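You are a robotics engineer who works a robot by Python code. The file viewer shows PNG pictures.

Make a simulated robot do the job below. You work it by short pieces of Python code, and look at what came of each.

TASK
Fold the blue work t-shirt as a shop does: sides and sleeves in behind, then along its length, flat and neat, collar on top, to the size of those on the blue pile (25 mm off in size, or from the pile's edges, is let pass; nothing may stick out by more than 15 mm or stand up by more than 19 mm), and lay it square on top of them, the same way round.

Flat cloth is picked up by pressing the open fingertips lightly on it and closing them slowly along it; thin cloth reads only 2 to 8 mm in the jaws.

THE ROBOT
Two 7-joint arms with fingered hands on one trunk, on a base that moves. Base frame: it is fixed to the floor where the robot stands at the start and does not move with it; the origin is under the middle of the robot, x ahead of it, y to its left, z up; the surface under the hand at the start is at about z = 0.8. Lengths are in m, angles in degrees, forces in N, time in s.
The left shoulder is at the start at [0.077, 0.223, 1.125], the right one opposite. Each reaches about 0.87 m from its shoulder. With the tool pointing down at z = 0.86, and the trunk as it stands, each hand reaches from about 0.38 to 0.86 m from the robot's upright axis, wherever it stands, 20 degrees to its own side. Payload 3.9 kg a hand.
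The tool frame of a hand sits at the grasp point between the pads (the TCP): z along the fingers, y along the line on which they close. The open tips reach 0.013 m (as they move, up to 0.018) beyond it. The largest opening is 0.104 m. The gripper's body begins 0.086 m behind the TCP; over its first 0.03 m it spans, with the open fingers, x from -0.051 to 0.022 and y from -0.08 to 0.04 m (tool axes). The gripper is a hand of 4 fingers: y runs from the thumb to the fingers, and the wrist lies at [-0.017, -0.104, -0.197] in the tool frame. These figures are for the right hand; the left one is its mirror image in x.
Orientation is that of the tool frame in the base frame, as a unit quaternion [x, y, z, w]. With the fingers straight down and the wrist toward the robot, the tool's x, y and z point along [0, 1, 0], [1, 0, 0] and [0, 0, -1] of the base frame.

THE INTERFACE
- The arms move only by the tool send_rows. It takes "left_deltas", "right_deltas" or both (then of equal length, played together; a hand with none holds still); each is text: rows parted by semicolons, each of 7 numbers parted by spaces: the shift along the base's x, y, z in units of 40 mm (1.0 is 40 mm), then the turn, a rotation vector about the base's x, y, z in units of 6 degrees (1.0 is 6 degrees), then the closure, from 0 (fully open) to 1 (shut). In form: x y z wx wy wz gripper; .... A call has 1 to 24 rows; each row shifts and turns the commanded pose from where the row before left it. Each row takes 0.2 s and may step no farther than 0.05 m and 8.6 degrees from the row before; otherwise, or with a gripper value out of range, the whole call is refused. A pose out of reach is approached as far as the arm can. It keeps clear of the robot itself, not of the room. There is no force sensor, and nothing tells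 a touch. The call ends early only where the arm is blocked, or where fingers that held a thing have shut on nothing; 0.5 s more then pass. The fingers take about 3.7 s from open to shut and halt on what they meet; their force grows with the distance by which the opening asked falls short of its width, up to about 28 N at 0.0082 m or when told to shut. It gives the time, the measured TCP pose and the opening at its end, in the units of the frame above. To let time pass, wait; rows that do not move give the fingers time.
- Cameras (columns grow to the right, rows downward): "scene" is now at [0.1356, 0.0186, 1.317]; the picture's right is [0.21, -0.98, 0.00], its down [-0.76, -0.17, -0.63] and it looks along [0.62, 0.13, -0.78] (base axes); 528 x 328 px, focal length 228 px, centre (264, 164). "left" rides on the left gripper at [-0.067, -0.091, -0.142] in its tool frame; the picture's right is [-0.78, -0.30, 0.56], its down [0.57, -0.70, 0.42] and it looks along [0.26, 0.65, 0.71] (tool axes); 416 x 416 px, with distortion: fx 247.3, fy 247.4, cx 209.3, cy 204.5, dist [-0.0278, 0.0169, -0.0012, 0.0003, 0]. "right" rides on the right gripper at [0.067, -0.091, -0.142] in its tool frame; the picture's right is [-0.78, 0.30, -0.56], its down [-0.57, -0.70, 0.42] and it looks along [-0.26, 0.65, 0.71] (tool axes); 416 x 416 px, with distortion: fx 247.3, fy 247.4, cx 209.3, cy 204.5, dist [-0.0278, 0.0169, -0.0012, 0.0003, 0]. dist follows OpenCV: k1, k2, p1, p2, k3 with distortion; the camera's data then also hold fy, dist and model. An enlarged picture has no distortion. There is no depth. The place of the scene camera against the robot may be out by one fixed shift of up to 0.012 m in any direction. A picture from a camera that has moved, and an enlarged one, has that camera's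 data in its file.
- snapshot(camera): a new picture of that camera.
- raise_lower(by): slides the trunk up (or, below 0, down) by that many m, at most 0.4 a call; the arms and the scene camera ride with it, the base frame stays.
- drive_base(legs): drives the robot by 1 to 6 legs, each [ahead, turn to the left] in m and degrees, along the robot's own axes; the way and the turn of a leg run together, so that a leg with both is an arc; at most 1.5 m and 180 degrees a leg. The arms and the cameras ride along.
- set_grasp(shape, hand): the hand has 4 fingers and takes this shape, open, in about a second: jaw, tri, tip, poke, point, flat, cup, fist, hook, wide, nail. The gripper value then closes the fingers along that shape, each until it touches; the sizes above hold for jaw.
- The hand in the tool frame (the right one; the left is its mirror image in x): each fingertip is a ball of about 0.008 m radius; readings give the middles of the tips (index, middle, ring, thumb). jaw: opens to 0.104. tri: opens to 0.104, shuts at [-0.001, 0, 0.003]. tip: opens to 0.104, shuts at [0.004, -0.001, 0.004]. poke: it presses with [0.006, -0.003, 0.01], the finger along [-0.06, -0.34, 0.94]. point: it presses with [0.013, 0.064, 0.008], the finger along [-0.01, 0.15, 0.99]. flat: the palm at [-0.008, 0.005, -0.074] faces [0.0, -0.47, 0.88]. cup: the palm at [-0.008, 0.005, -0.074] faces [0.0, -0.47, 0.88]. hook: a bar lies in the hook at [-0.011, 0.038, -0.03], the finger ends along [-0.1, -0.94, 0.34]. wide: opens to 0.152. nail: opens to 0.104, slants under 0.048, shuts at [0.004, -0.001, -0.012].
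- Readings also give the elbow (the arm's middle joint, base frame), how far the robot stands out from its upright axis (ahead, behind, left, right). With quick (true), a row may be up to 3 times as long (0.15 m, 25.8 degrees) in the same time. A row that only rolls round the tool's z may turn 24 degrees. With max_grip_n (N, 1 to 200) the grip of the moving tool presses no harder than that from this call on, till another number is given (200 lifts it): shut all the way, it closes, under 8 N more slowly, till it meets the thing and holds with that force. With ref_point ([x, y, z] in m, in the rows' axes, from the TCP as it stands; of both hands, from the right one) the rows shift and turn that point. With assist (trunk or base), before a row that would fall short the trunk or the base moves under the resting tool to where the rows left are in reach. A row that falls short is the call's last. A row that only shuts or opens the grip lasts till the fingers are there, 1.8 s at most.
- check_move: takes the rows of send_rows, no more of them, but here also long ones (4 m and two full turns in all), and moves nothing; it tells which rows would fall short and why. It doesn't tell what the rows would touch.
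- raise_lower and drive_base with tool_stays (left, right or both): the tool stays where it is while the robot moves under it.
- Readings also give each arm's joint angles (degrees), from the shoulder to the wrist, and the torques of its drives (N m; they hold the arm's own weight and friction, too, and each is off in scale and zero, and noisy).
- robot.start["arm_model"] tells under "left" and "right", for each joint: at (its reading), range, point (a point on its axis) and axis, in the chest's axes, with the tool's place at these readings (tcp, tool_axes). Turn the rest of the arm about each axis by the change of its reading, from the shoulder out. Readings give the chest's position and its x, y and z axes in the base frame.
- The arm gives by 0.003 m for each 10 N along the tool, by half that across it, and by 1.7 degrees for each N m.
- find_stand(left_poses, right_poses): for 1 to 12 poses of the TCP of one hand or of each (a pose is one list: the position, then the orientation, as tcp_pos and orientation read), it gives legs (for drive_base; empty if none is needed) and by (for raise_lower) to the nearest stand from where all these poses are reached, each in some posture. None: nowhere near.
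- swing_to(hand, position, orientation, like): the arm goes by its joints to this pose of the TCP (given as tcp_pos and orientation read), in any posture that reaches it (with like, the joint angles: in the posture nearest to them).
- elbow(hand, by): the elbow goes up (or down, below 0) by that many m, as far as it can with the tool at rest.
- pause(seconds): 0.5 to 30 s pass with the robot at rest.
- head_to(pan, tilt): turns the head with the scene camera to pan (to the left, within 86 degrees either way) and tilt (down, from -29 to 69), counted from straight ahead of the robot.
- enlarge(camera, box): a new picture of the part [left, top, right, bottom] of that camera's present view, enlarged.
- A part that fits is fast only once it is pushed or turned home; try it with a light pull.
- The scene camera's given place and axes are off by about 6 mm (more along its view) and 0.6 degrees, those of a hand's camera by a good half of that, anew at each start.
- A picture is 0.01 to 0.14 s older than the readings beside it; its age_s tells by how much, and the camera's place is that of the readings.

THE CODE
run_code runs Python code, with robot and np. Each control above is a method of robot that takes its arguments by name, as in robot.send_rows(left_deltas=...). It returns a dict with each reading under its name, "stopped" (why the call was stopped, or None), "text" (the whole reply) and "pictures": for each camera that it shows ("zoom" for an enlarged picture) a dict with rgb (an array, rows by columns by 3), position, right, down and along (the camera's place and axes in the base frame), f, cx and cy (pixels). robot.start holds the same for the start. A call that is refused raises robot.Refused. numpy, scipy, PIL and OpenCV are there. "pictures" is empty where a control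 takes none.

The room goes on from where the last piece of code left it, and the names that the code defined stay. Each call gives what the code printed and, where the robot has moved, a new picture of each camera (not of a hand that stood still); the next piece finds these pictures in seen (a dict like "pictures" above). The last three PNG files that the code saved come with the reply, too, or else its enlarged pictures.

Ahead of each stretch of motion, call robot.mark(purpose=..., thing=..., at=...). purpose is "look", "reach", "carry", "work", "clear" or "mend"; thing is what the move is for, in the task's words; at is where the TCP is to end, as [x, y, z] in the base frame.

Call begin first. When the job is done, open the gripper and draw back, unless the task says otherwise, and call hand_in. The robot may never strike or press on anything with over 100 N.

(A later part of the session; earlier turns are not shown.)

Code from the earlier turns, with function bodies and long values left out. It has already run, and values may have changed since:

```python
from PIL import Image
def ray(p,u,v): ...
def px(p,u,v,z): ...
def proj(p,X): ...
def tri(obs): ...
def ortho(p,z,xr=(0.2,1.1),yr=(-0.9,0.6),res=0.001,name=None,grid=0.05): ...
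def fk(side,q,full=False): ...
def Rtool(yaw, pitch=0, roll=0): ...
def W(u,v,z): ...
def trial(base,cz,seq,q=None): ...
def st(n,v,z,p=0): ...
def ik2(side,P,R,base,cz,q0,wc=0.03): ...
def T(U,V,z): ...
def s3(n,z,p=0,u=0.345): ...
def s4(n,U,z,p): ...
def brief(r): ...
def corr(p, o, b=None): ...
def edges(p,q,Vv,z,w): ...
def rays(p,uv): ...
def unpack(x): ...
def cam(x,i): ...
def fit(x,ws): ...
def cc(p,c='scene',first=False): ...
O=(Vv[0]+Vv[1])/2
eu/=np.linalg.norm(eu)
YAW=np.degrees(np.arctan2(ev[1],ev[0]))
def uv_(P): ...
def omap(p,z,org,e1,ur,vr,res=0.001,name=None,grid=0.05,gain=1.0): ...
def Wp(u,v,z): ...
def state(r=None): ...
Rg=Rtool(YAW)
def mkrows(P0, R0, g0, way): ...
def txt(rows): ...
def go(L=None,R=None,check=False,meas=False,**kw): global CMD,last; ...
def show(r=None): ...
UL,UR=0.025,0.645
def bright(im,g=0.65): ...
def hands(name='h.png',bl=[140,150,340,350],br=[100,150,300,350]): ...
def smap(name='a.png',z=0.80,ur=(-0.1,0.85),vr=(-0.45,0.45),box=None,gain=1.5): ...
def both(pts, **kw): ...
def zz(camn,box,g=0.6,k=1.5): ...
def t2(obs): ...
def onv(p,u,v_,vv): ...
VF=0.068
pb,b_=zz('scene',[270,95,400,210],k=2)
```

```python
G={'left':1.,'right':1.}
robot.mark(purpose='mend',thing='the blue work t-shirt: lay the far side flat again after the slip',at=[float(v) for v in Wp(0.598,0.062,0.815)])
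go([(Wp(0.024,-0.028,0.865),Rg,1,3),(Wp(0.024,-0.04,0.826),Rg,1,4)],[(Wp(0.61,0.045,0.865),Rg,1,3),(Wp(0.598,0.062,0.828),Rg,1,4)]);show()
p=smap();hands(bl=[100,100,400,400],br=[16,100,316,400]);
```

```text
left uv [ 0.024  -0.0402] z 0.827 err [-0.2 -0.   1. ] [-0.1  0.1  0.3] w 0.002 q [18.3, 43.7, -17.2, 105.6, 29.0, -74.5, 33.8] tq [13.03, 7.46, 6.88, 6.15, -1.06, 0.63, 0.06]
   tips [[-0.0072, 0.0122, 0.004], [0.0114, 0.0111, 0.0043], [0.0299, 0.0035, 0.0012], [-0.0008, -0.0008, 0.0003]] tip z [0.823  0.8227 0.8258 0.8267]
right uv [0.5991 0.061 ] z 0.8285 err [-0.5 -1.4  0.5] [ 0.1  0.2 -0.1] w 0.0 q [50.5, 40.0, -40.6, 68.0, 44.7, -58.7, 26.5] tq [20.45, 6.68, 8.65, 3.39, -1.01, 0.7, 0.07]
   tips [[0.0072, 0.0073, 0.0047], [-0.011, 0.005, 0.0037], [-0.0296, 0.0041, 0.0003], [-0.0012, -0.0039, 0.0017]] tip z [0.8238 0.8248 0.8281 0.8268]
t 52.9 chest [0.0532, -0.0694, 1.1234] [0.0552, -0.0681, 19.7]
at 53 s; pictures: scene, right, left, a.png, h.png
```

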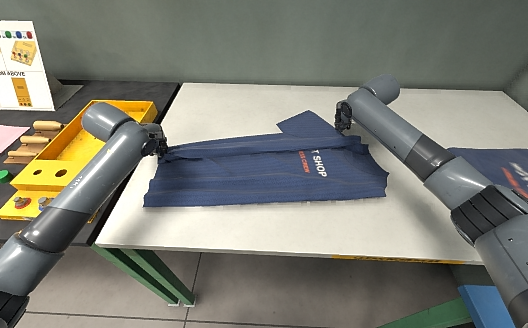

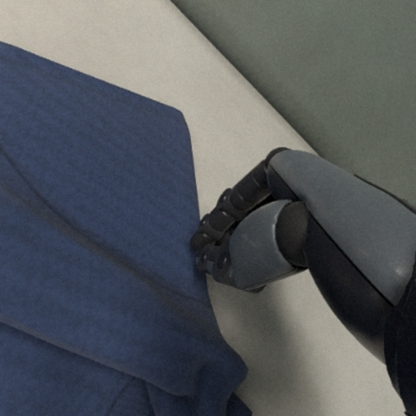

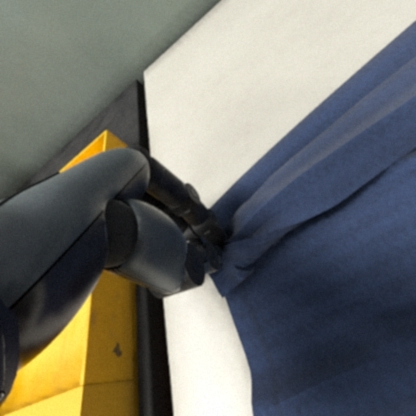

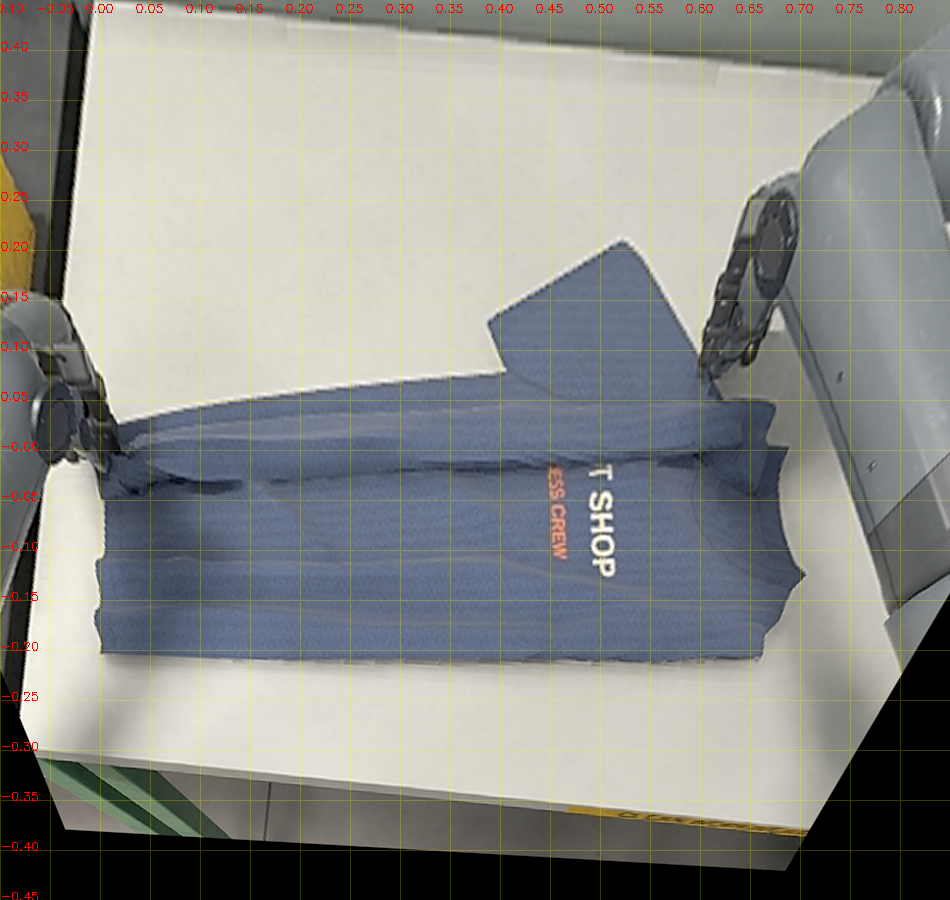

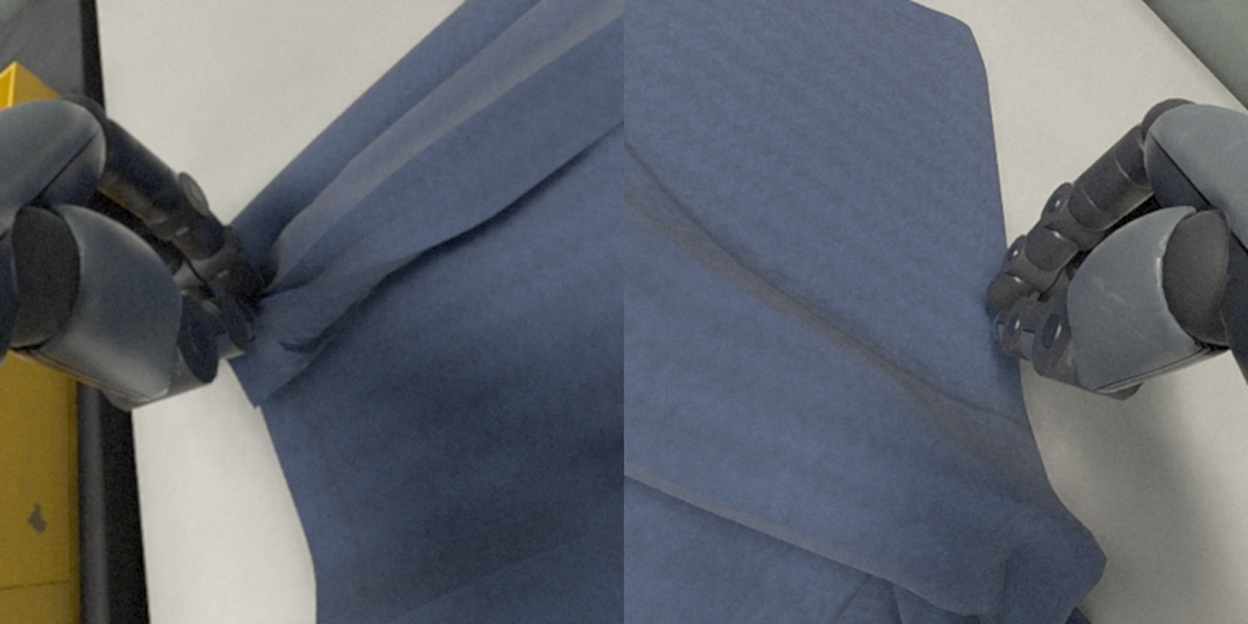

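```python
go([(Wp(0.024,-0.04,0.828),Rg,0.75,5),(Wp(0.024,-0.035,0.865),Rg,0.75,3),(Wp(0.035,0.0,0.865),Rg,1,5)],
   [(Wp(0.59,0.062,0.8145),Rg,1,3),(Wp(0.596,0.10,0.8145),Rg,1,5),(Wp(0.604,0.15,0.8145),Rg,1,5)]);show()
p=smap();hands(bl=[100,100,400,400],br=[16,100,316,400]);
```

```text
STOPPED stopped in row 9 (right hand): the held thing left the tool; the commanded pose is now the measured one
left uv [ 0.025  -0.0314] z 0.8661 err [0. 0. 0.] [0. 0. 0.] w 0.018 q [22.6, 44.6, -15.8, 106.0, 31.8, -79.2, 33.4] tq [13.08, 6.99, 7.16, 5.89, -1.02, 0.68, 0.03]
   tips [[-0.0085, 0.012, 0.0023], [0.0108, 0.0154, 0.0028], [0.0309, 0.0183, 0.0004], [-0.0007, -0.0059, -0.0011]] tip z [0.8638 0.8633 0.8656 0.8672]
right uv [0.5967 0.1061] z 0.8167 err [0. 0. 0.] [0. 0. 0.] w 0.0 q [61.0, 30.1, -43.3, 43.8, 49.0, -52.0, 17.3] tq [20.84, 6.85, 5.79, 3.31, -0.95, 0.55, 0.16]
   tips [[0.0073, 0.0058, 0.0025], [-0.011, 0.005, 0.0037], [-0.0286, 0.0005, -0.0001], [-0.0022, 0.0018, -0.0006]] tip z [0.8142 0.813  0.8167 0.8173]
t 55.5 chest [0.0531, -0.0691, 1.1234] [0.0552, -0.0681, 19.7]
at 56 s; pictures: scene, right, left, a.png, h.png
```

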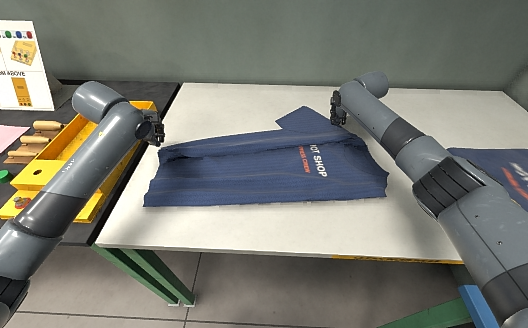

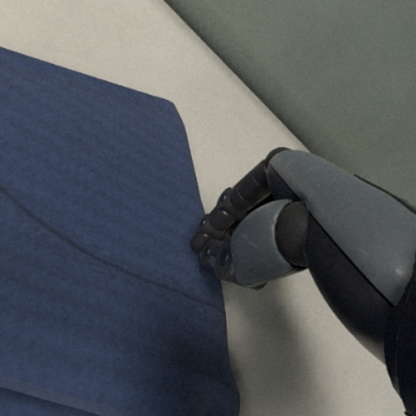

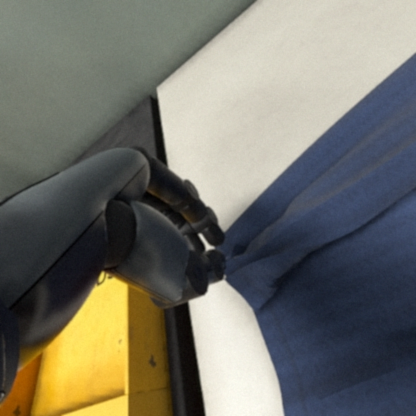

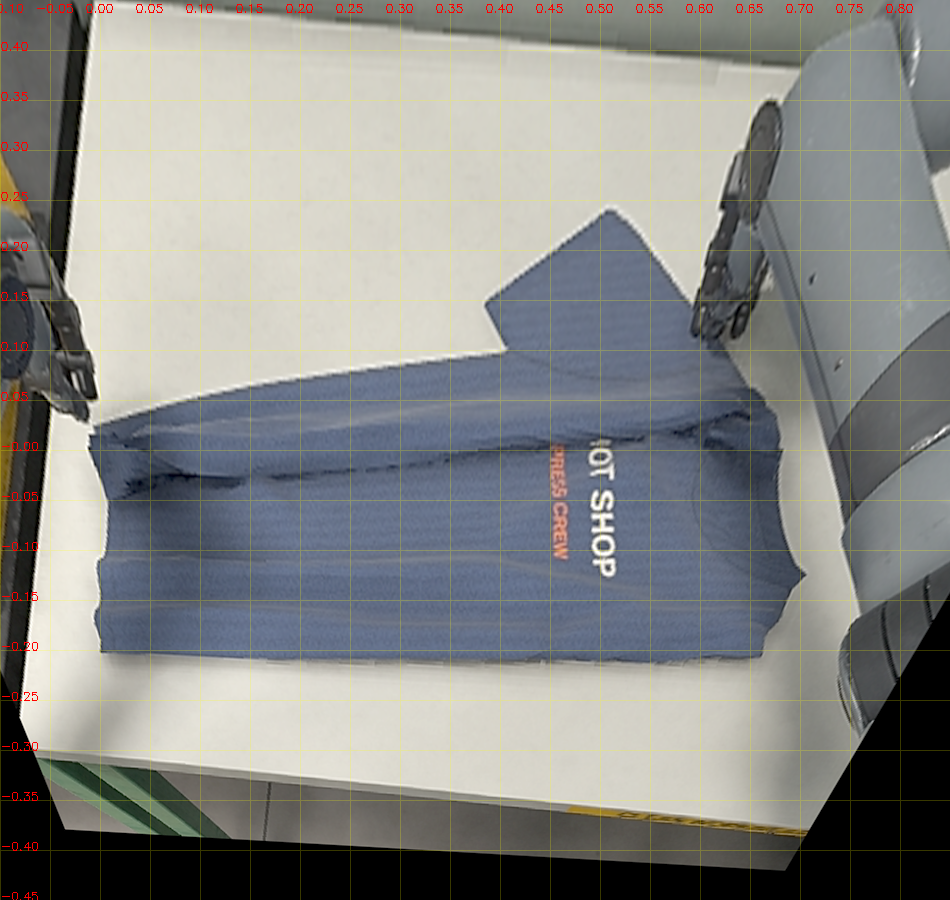

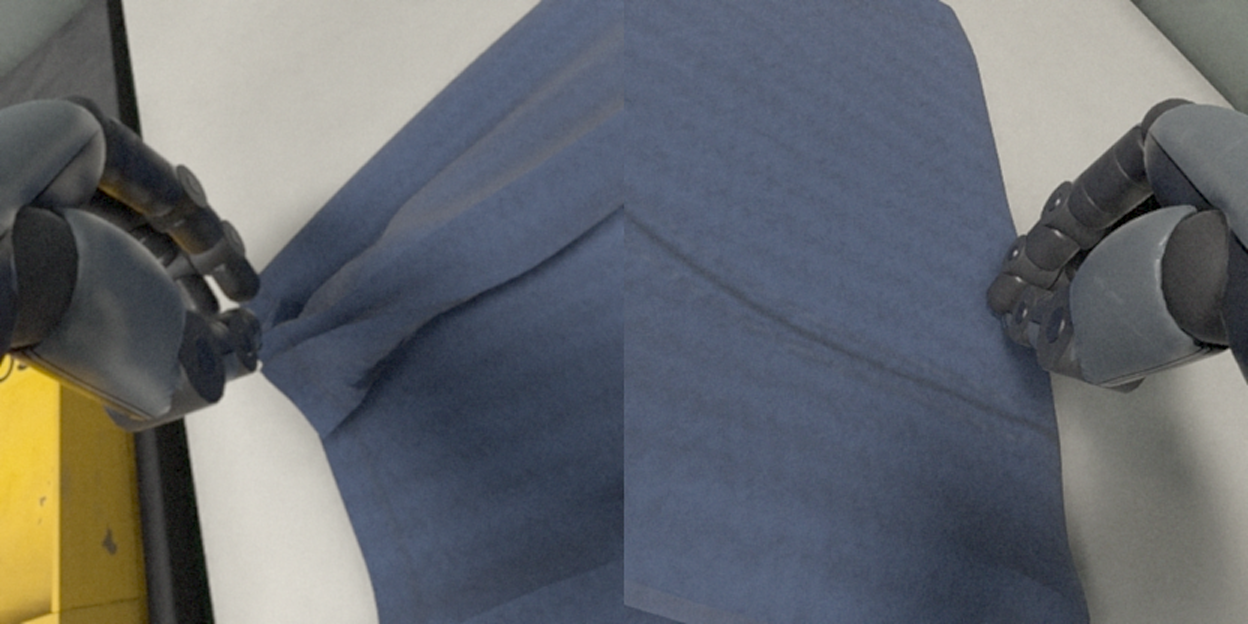

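```python
omap(cc(seen['left'],'left'),0.803,O,eu,(-0.05,0.35),(-0.15,0.15),res=0.0005,name='a.png',gain=1.8,grid=0.025)
pb,b_=zz('scene',[140,125,228,180],k=2);Image.fromarray(b_).save('b.png')
omap(cc(pb),0.803,O,eu,(-0.05,0.35),(-0.15,0.15),res=0.0005,name='c.png',gain=1.8,grid=0.025);
```

```text
at 56 s; pictures: a.png, b.png, c.png
```

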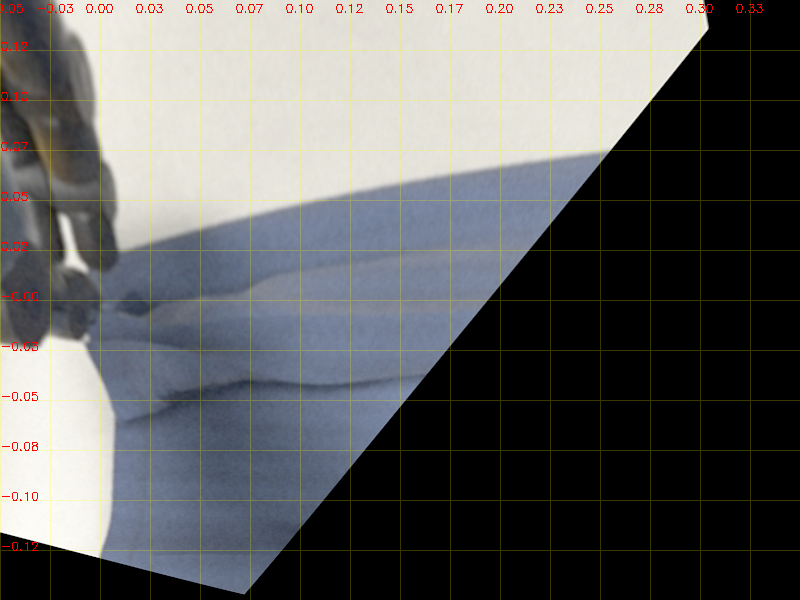

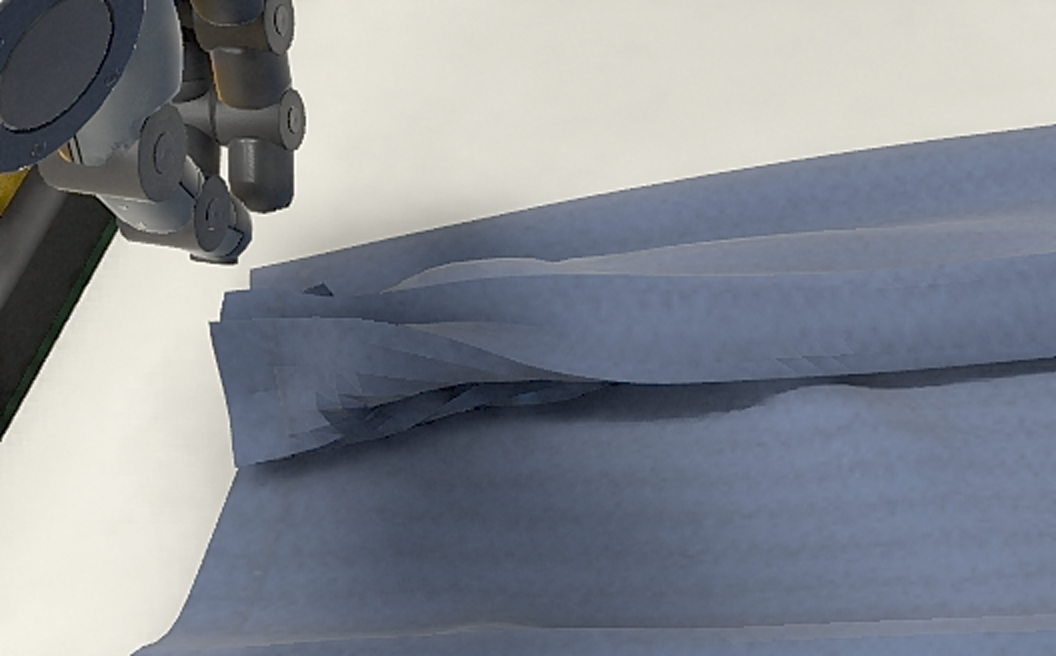

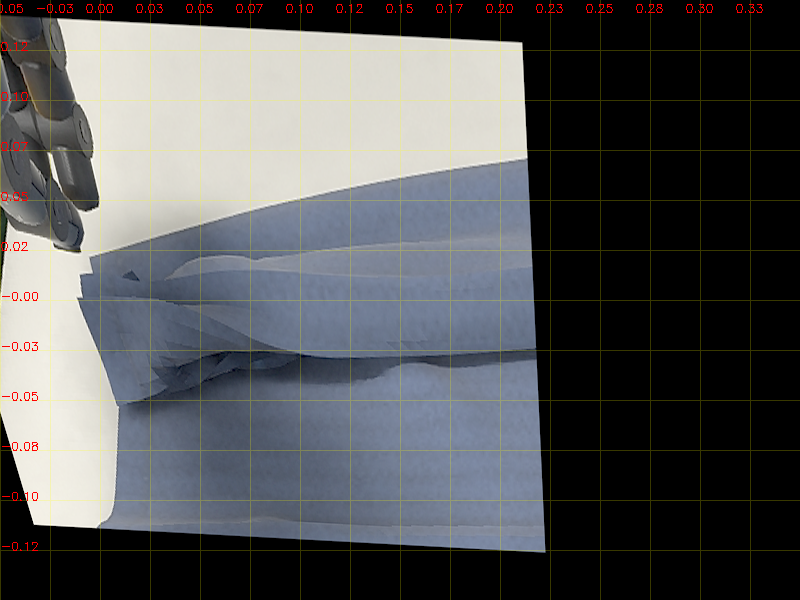

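```python
G={'left':0.82,'right':1.}
L=[(Wp(0.055,0.012,0.845),Rtool(YAW,-10),0.9,3),(Wp(0.06,0.013,0.8115),Rtool(YAW,-10),0.9,4),(Wp(0.06,0.07,0.811),Rtool(YAW,-7),0.9,6),(Wp(0.06,0.14,0.8095),Rtool(YAW,0),0.9,7)]
R=[(Wp(0.597,0.106,0.8148),Rtool(YAW,0),0.97,7),(Wp(0.597,0.106,0.8148),Rtool(YAW,0),0.97,6),(Wp(0.612,0.168,0.8135),Rtool(YAW,14),0.97,7)]
go(L,R,check=True)
go(L,R);show()
p=smap();hands(bl=[100,100,400,400],br=[16,100,316,400]);
```

```text
right hand would fall short: row 19, 20 (row 19: the arm is stretched; short by 0.008 m and 2.0 degrees; the last pose is in reach with the trunk moved by -0.05 m; with assist the robot looks for a place from which the rows are in reach)
left fingertips at the last pose, as now bent (base frame): [[0.723, 0.465, 0.808], [0.718, 0.484, 0.807], [0.713, 0.504, 0.81], [0.704, 0.465, 0.811]]
right fingertips at the last pose, as now bent (base frame): [[0.959, -0.017, 0.811], [0.966, -0.034, 0.81], [0.968, -0.052, 0.813], [0.959, -0.027, 0.813]]
left uv [0.0594 0.1289] z 0.8105 err [-10.4  -3.9   1. ] [-0.6  0.8 -0.2] w 0.0108 q [54.7, 28.2, -30.1, 47.6, 34.6, -57.4, 22.2] tq [19.58, 5.95, 3.93, 5.35, -0.87, 0.6, -0.07]
   tips [[-0.0085, 0.0124, 0.0041], [0.0114, 0.0135, 0.0037], [0.0308, 0.0129, -0.0002], [-0.0003, -0.0134, 0.003]] tip z [0.8062 0.8065 0.8104 0.8077]
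right uv [0.6076 0.1515] z 0.8175 err [-16.9  -2.6   4. ] [-1.3  3.1  0.3] w 0.0 q [72.4, 24.0, -69.2, 20.0, 77.7, -29.4, 8.4] tq [18.84, 6.67, 2.46, -0.98, -0.73, 0.22, 0.04]
   tips [[0.0067, 0.0085, 0.004], [-0.0112, 0.0068, 0.0039], [-0.0296, 0.002, -0.0003], [0.0009, -0.0052, 0.0017]] tip z [0.8151 0.8149 0.8181 0.8149]
t 59.8 chest [0.0517, -0.0697, 1.1242] [0.0552, -0.0681, 19.7]
at 60 s; pictures: scene, right, left, a.png, h.png
```

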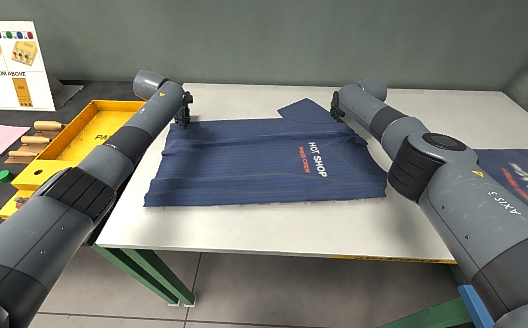

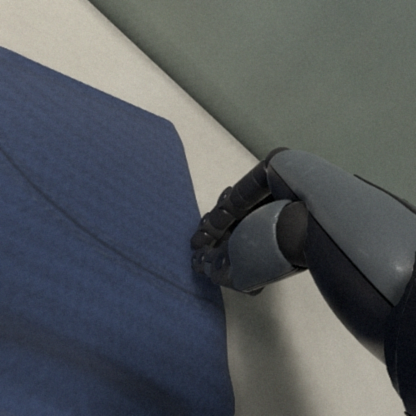

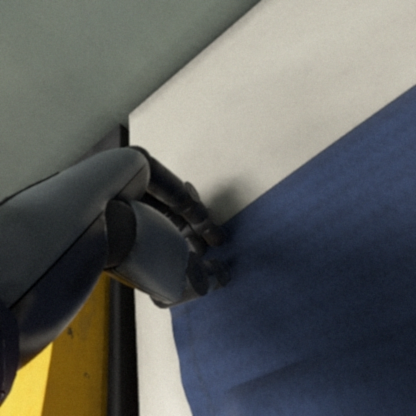

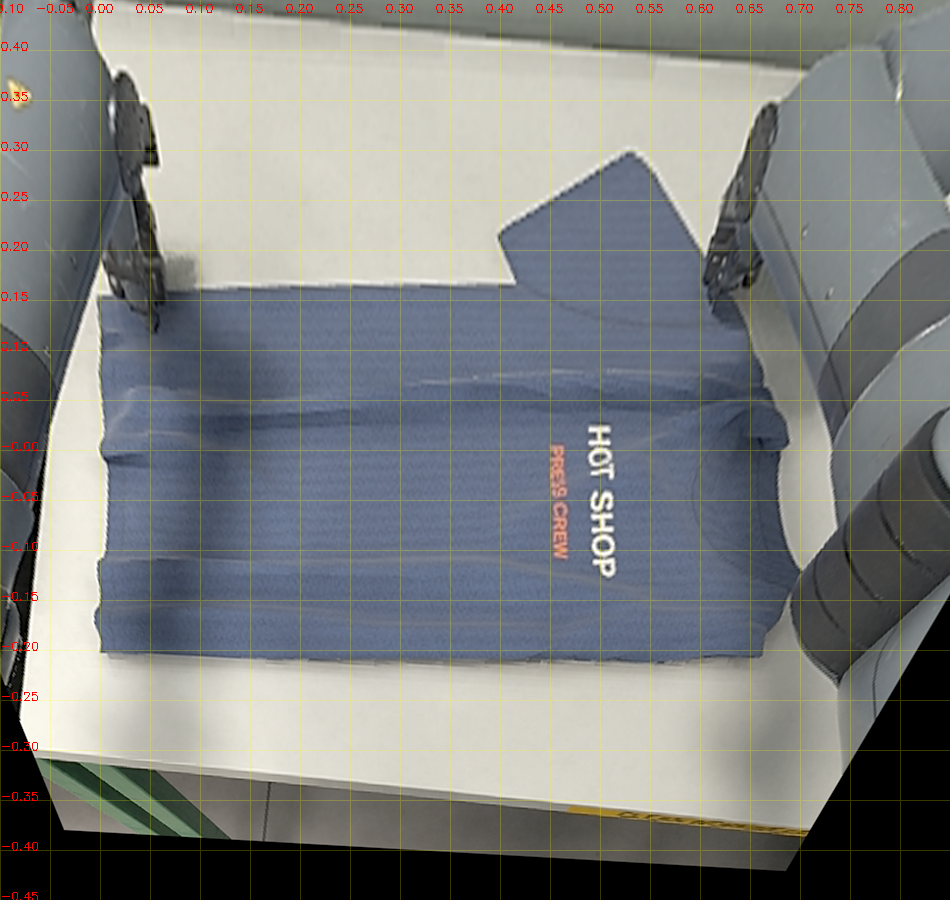

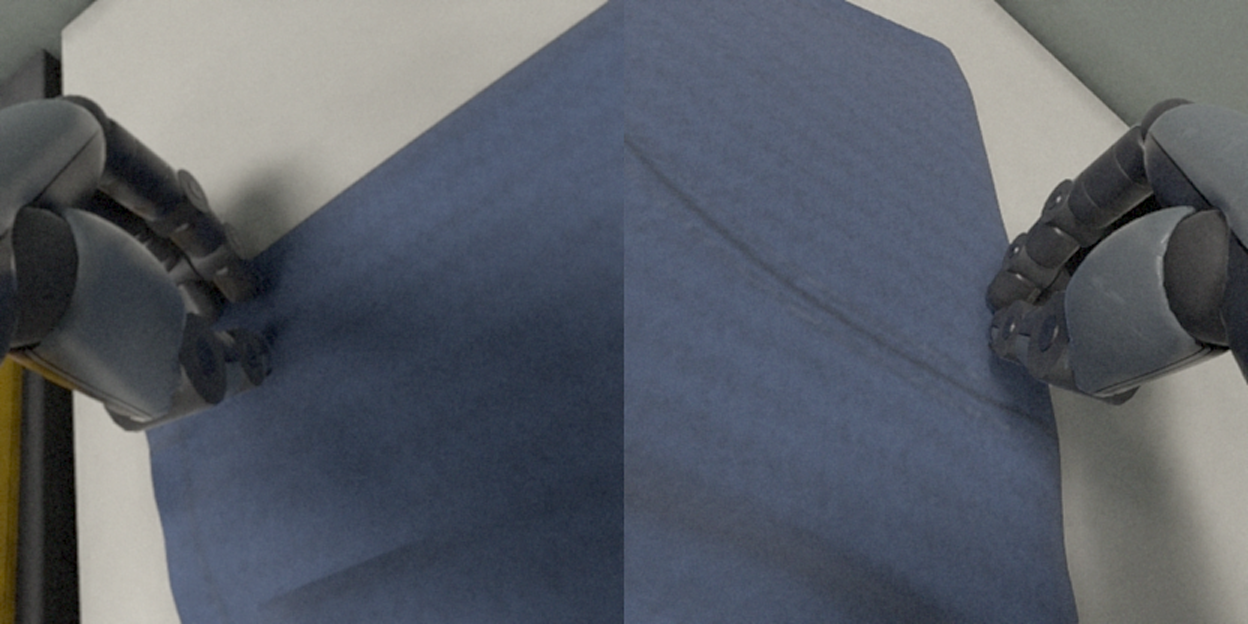

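```python
CMD=state();G={'left':0.9,'right':0.97}
robot.mark(purpose='mend',thing='the blue work t-shirt: grip the far fold line anew',at=[float(v) for v in Wp(0.641,0.072,0.815)])
g=0.28
L=[(Wp(0.058,0.125,0.84),Rtool(YAW,0),0.85,2),(Wp(0.03,0.055,0.85),Rtool(YAW,-10),0.35,8),(Wp(0.026,0.044,0.83),Rtool(YAW,-11),g,3)]
R=[(Wp(0.608,0.14,0.845),Rtool(YAW,11),0.9,2),(Wp(0.63,0.058,0.855),Rtool(YAW,-10),0.35,8),(Wp(0.633,0.046,0.834),Rtool(YAW,-11),g,3)]
L2=[(Wp(0.026,0.044,0.8185),Rtool(YAW,-11),g,2),(Wp(0.026,0.062,0.8140),Rtool(YAW,-5),g,4),(Wp(0.026,0.062,0.8095),Rtool(YAW,0),g,2)]
R2=[(Wp(0.633,0.046,0.823),Rtool(YAW,-11),g,2),(Wp(0.641,0.070,0.8187),Rtool(YAW,-5),g,4),(Wp(0.641,0.070,0.8145),Rtool(YAW,0),g,2)]
c=robot.check_move(left_deltas=txt(mkrows(*CMD['left'],G['left'],L+L2)),right_deltas=txt(mkrows(*CMD['right'],G['right'],R+R2)))['text'];print(c)
if c.startswith('every'):
    go(L,R);show();p=smap();hands(bl=[100,100,400,400],br=[16,100,316,400]);
```

```text
every row is in reach
left fingertips at the last pose, as now bent (base frame): [[0.639, 0.465, 0.805], [0.632, 0.483, 0.805], [0.624, 0.501, 0.809], [0.612, 0.462, 0.806]]
right fingertips at the last pose, as now bent (base frame): [[0.882, -0.083, 0.806], [0.888, -0.099, 0.806], [0.891, -0.119, 0.81], [0.873, -0.093, 0.808]]
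left uv [0.0266 0.0458] z 0.8294 err [ 1.9  0.2 -0.6] [ 0.4  0.3 -0. ] w 0.0752 q [43.0, 37.1, -23.6, 72.6, 37.8, -78.3, 23.9] tq [17.39, 7.29, 6.12, 6.47, -1.0, 0.51, 0.05]
   tips [[-0.0108, 0.0444, 0.0034], [0.0107, 0.0445, 0.0034], [0.0331, 0.0457, 0.0013], [0.0012, -0.0466, 0.0023]] tip z [0.8174 0.8176 0.8196 0.8361]
right uv [0.6333 0.0461] z 0.8302 err [ 0.3 -0.3 -3.8] [ 0.1  0.  -0. ] w 0.0736 q [62.4, 45.5, -56.7, 58.7, 66.5, -61.5, 21.0] tq [20.5, 7.56, 8.66, 1.36, -1.0, 0.58, 0.14]
   tips [[0.0105, 0.0454, 0.0041], [-0.0113, 0.0444, 0.0042], [-0.0339, 0.0443, 0.0004], [0.0, -0.0444, 0.0037]] tip z [0.8175 0.8176 0.8213 0.8351]
t 62.9 chest [0.0531, -0.0694, 1.124] [0.0552, -0.0681, 19.7]
at 63 s; pictures: scene, right, left, a.png, h.png
```

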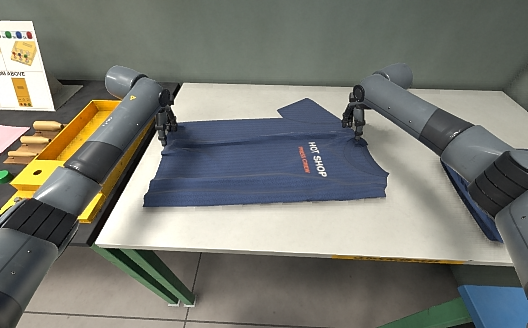

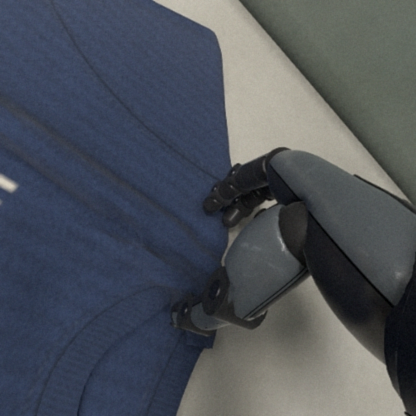

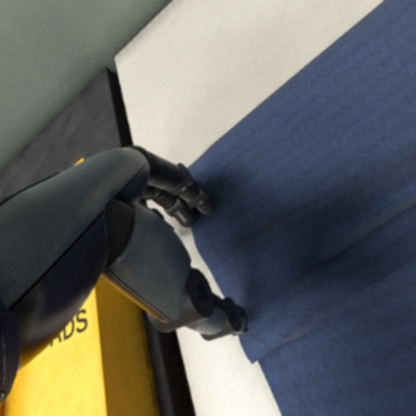

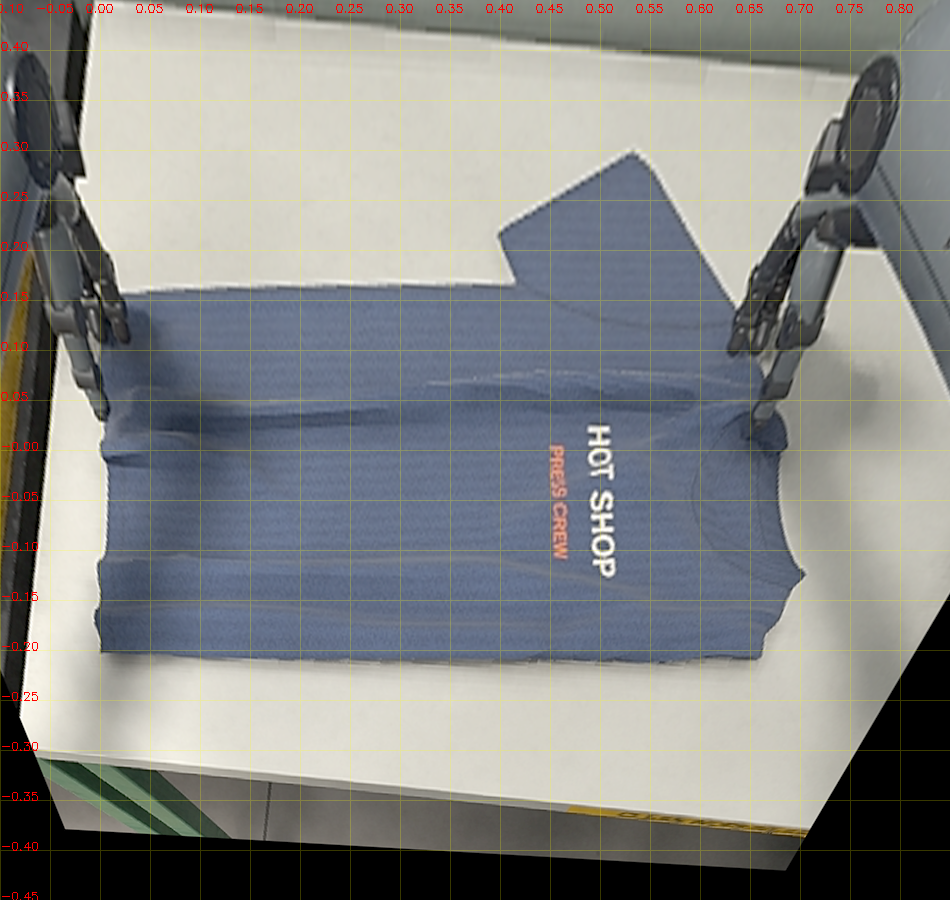

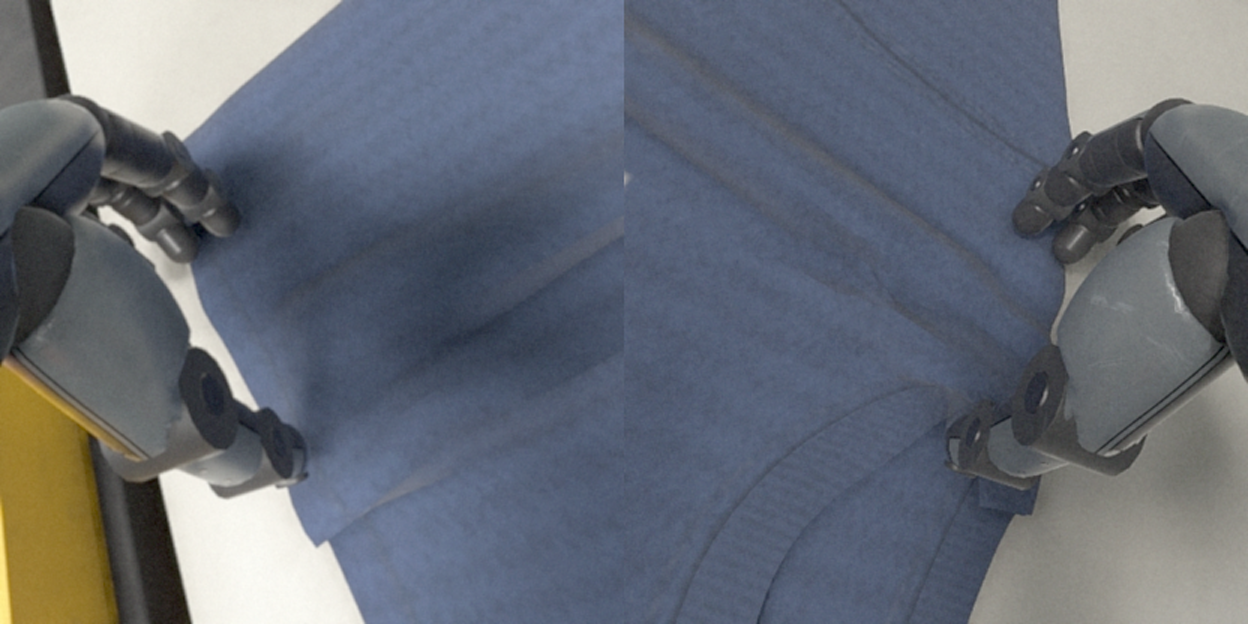

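```python
CMD=state();CMD['right']=(CMD['right'][0]+[0,0,0.001],CMD['right'][1])
L2=[(Wp(0.029,0.044,0.818),Rtool(YAW,-11),g,2),(Wp(0.029,0.064,0.8155),Rtool(YAW,-8),g,4),(Wp(0.029,0.064,0.8095),Rtool(YAW,0),g,3)]
R2=[(Wp(0.629,0.046,0.823),Rtool(YAW,-11),g,2),(Wp(0.638,0.072,0.8205),Rtool(YAW,-8),g,4),(Wp(0.638,0.072,0.8145),Rtool(YAW,0),g,3)]
def safe(L,R,**kw):
    a={}
    if L: a['left_deltas']=txt(mkrows(*CMD['left'],G['left'],L))
    if R: a['right_deltas']=txt(mkrows(*CMD['right'],G['right'],R))
    c=robot.check_move(**a)['text']
    if not c.startswith('every'): print(c);return None
    r=go(L,R,**kw);show();return r
if safe(L2,R2): p=smap();hands(bl=[100,100,400,400],br=[16,100,316,400]);
```

```text
left uv [0.0288 0.0635] z 0.8115 err [-0.5 -0.   2. ] [-0.4 -0.2 -0.2] w 0.0764 q [37.2, 37.5, -24.4, 76.3, 31.8, -65.0, 27.4] tq [15.34, 6.45, 5.71, 5.69, -0.92, 0.51, 0.08]
   tips [[-0.0108, 0.0444, 0.0034], [0.0111, 0.0461, 0.0037], [0.0331, 0.0457, 0.0013], [0.0012, -0.0477, 0.0032]] tip z [0.8082 0.8077 0.81   0.8083]
right uv [0.6376 0.0725] z 0.817 err [0.3 0.6 2.5] [ 0.1 -0.3 -0.1] w 0.0752 q [58.4, 46.4, -57.7, 61.0, 59.1, -47.8, 25.9] tq [17.36, 7.27, 7.55, 0.86, -0.84, 0.32, 0.12]
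   tips [[0.0113, 0.0458, 0.0039], [-0.0118, 0.0463, 0.004], [-0.0339, 0.0443, 0.0004], [-0.0009, -0.0463, 0.0028]] tip z [0.8133 0.8133 0.8169 0.8139]
t 65.3 chest [0.0522, -0.0696, 1.1235] [0.0552, -0.0681, 19.7]
at 65 s; pictures: scene, right, left, a.png, h.png
```

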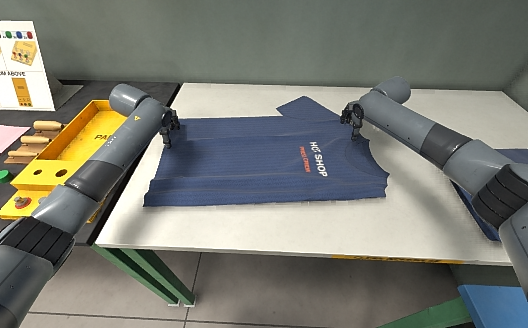

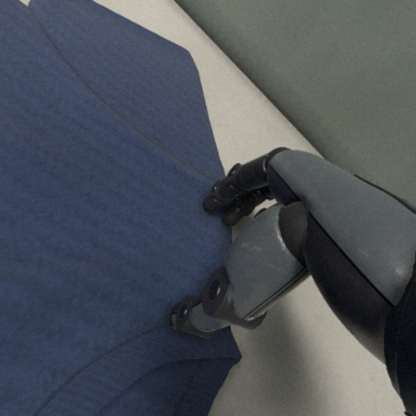

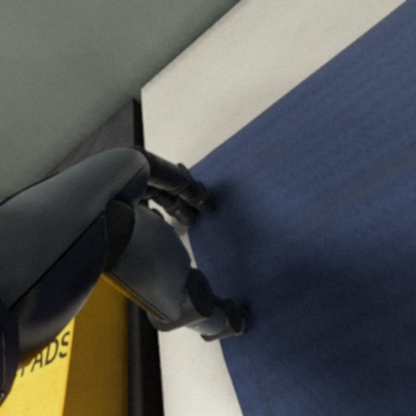

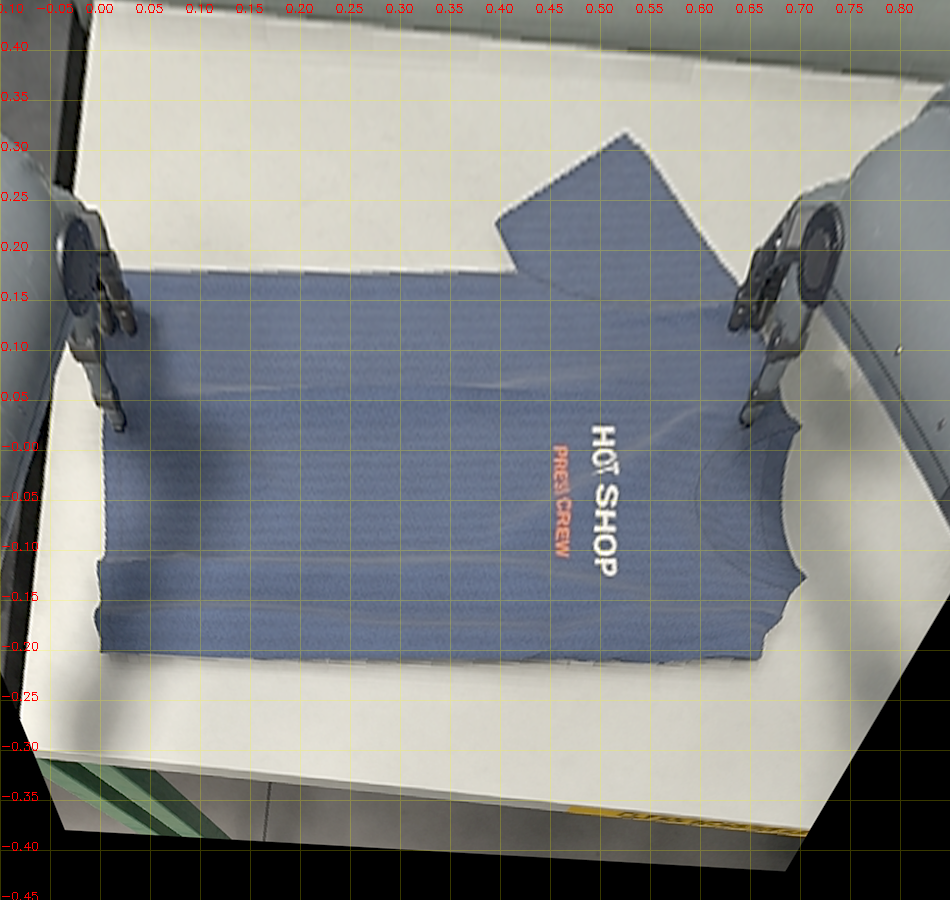

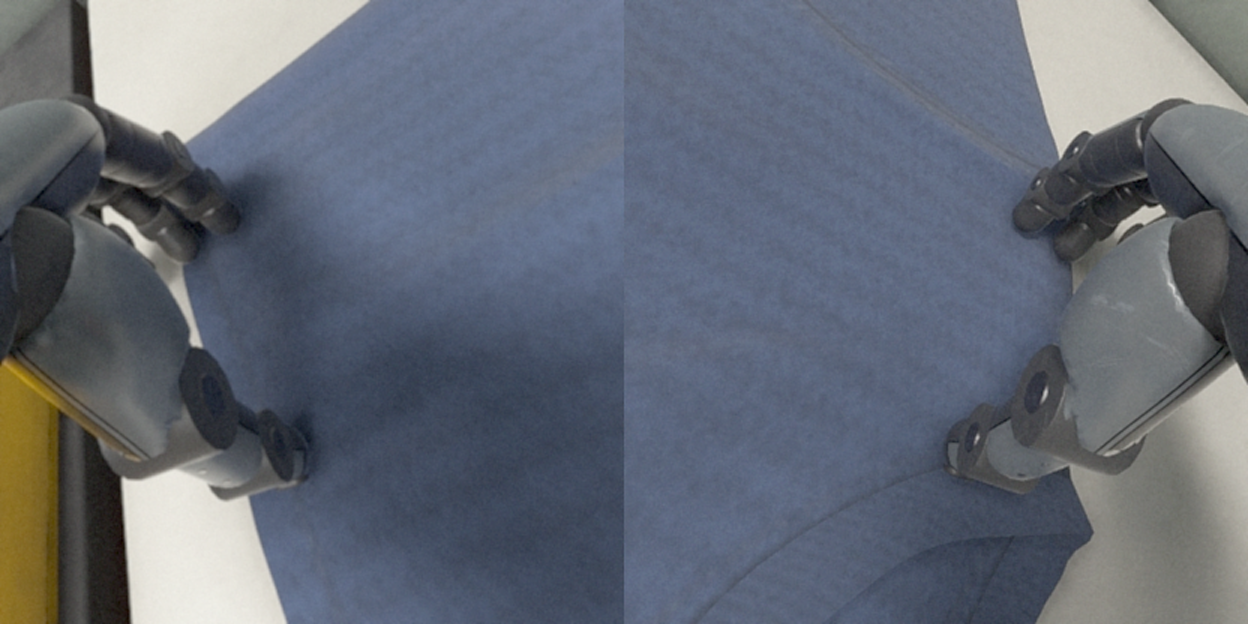

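```python
robot.mark(purpose='work',thing='the blue work t-shirt: pinch the far fold line',at=[float(v) for v in Wp(0.638,0.04,0.815)])
safe([(Wp(0.029,0.034,0.8095),Rg,1,16),(Wp(0.029,0.034,0.8095),Rg,1,2)],[(Wp(0.638,0.037,0.8145),Rg,1,16),(Wp(0.638,0.037,0.8145),Rg,1,2)])
p=smap();hands(bl=[170,190,290,310],br=[130,190,250,310]);
```

```text
left uv [0.0298 0.0339] z 0.811 err [ 0.2 -0.7  1.5] [-0.4 -0.3 -0.2] w 0.0092 q [31.3, 39.3, -22.7, 85.4, 30.4, -67.5, 29.8] tq [13.8, 6.74, 5.64, 5.33, -0.82, 0.23, -0.04]
   tips [[-0.0074, 0.0138, 0.0042], [0.0106, 0.0134, 0.003], [0.0309, 0.0075, 0.001], [-0.0012, -0.002, -0.0005]] tip z [0.8069 0.8079 0.8097 0.8115]
right uv [0.6376 0.0378] z 0.8174 err [0.6 0.6 2.9] [ 0.1 -0.1 -0.1] w 0.0104 q [52.8, 53.6, -56.0, 74.6, 55.6, -49.5, 32.3] tq [15.94, 7.99, 8.11, 0.54, -0.7, -0.08, 0.04]
   tips [[0.0079, 0.015, 0.0044], [-0.0111, 0.0149, 0.0045], [-0.0299, 0.0096, -0.0001], [0.0015, -0.0036, -0.0014]] tip z [0.813  0.8129 0.8175 0.8188]
t 69.4 chest [0.0524, -0.0696, 1.1236] [0.0552, -0.0681, 19.7]
at 69 s; pictures: scene, right, left, a.png, h.png
```

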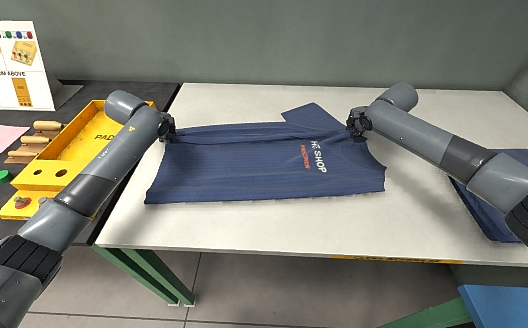

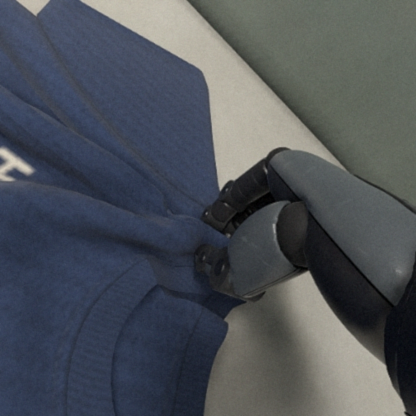

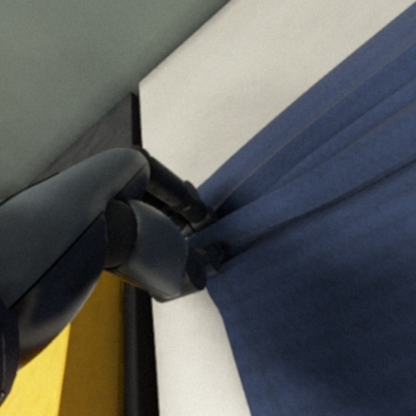

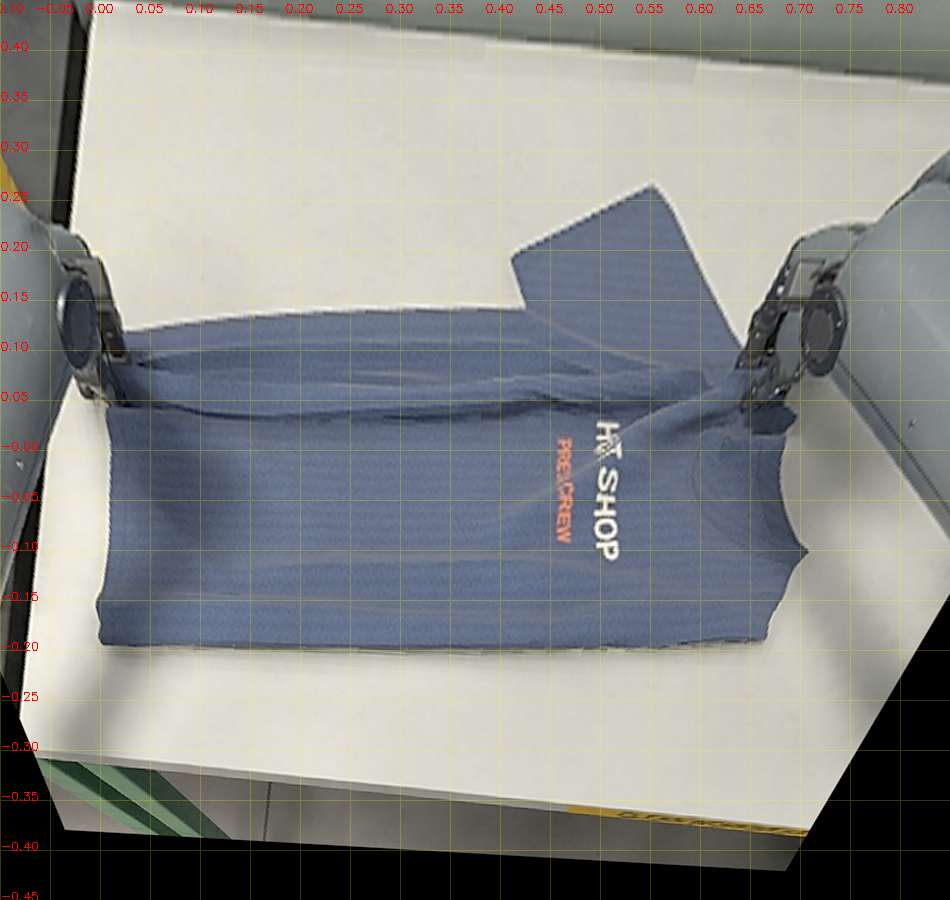

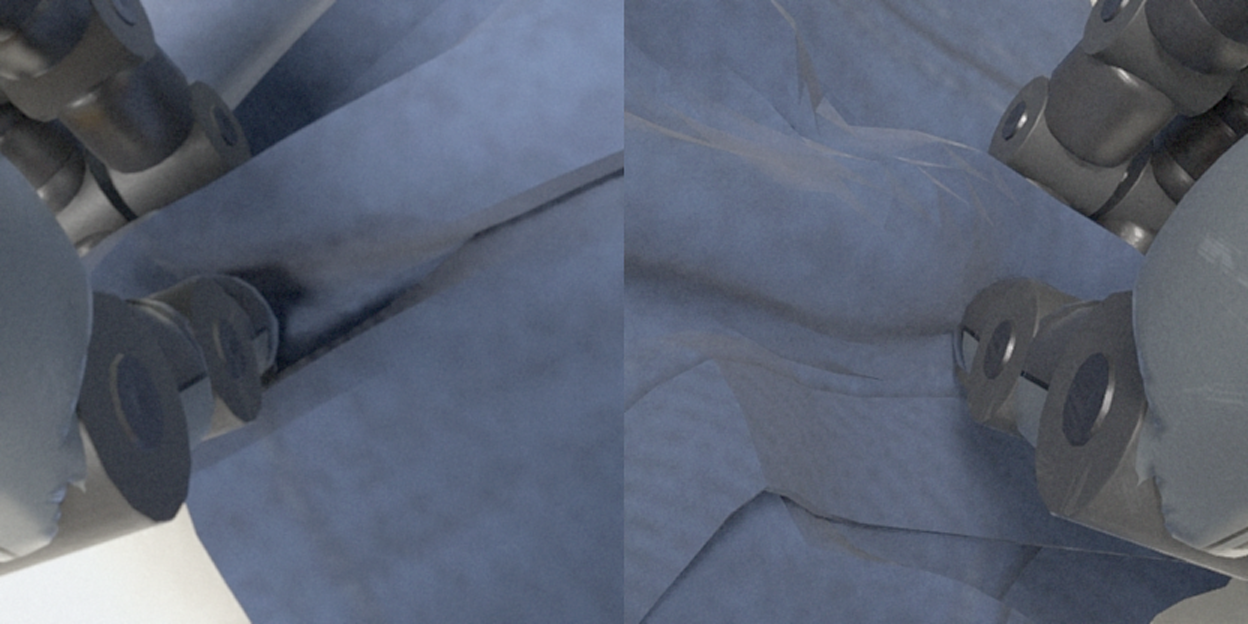

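```python
UL,UR=0.0295,0.6375
robot.mark(purpose='work',thing='the blue work t-shirt: fold the far side and sleeve in behind',at=[float(v) for v in Wp(UR,-0.18,1.045)])
def both(pts,**kw):
    return safe([(Wp(UL-e,v,z-0.004),Rtool(YAW,p),g,n) for v,z,p,e,g,n in pts],[(Wp(UR+e,v,z),Rtool(YAW,p),g,n) for v,z,p,e,g,n in pts],**kw)
both([(0.032,0.83,0,-0.0005,1,2),(-0.03,0.905,-1,-0.001,1,5)])
hands(bl=[100,100,400,400],br=[16,100,316,400]);
```

```text
left uv [ 0.0317 -0.0305] z 0.9012 err [ 0.  -1.3  0.2] [-0.2 -0.2 -0.1] w 0.0088 q [26.5, 45.4, -14.7, 106.9, 34.9, -84.3, 33.5] tq [14.46, 7.15, 7.3, 5.09, -1.05, 0.56, -0.02]
   tips [[-0.0074, 0.0138, 0.0042], [0.0109, 0.0138, 0.0044], [0.0309, 0.0075, 0.001], [-0.0012, -0.002, -0.0005]] tip z [0.8968 0.8965 0.8999 0.9017]
right uv [ 0.637  -0.0305] z 0.9034 err [-0.3 -0.7 -1.6] [-0.2  0.1 -0.3] w 0.0092 q [50.0, 70.4, -50.1, 99.1, 60.3, -59.5, 39.4] tq [16.94, 8.42, 11.81, 0.0, -1.08, 0.42, 0.06]
   tips [[0.008, 0.0139, 0.0036], [-0.0106, 0.0139, 0.0044], [-0.0299, 0.0084, -0.0007], [0.0015, -0.0036, -0.0014]] tip z [0.8995 0.8987 0.904  0.9049]
t 71.3 chest [0.0529, -0.0695, 1.123] [0.0552, -0.0681, 19.7]
at 72 s; pictures: scene, right, left, h.png
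```

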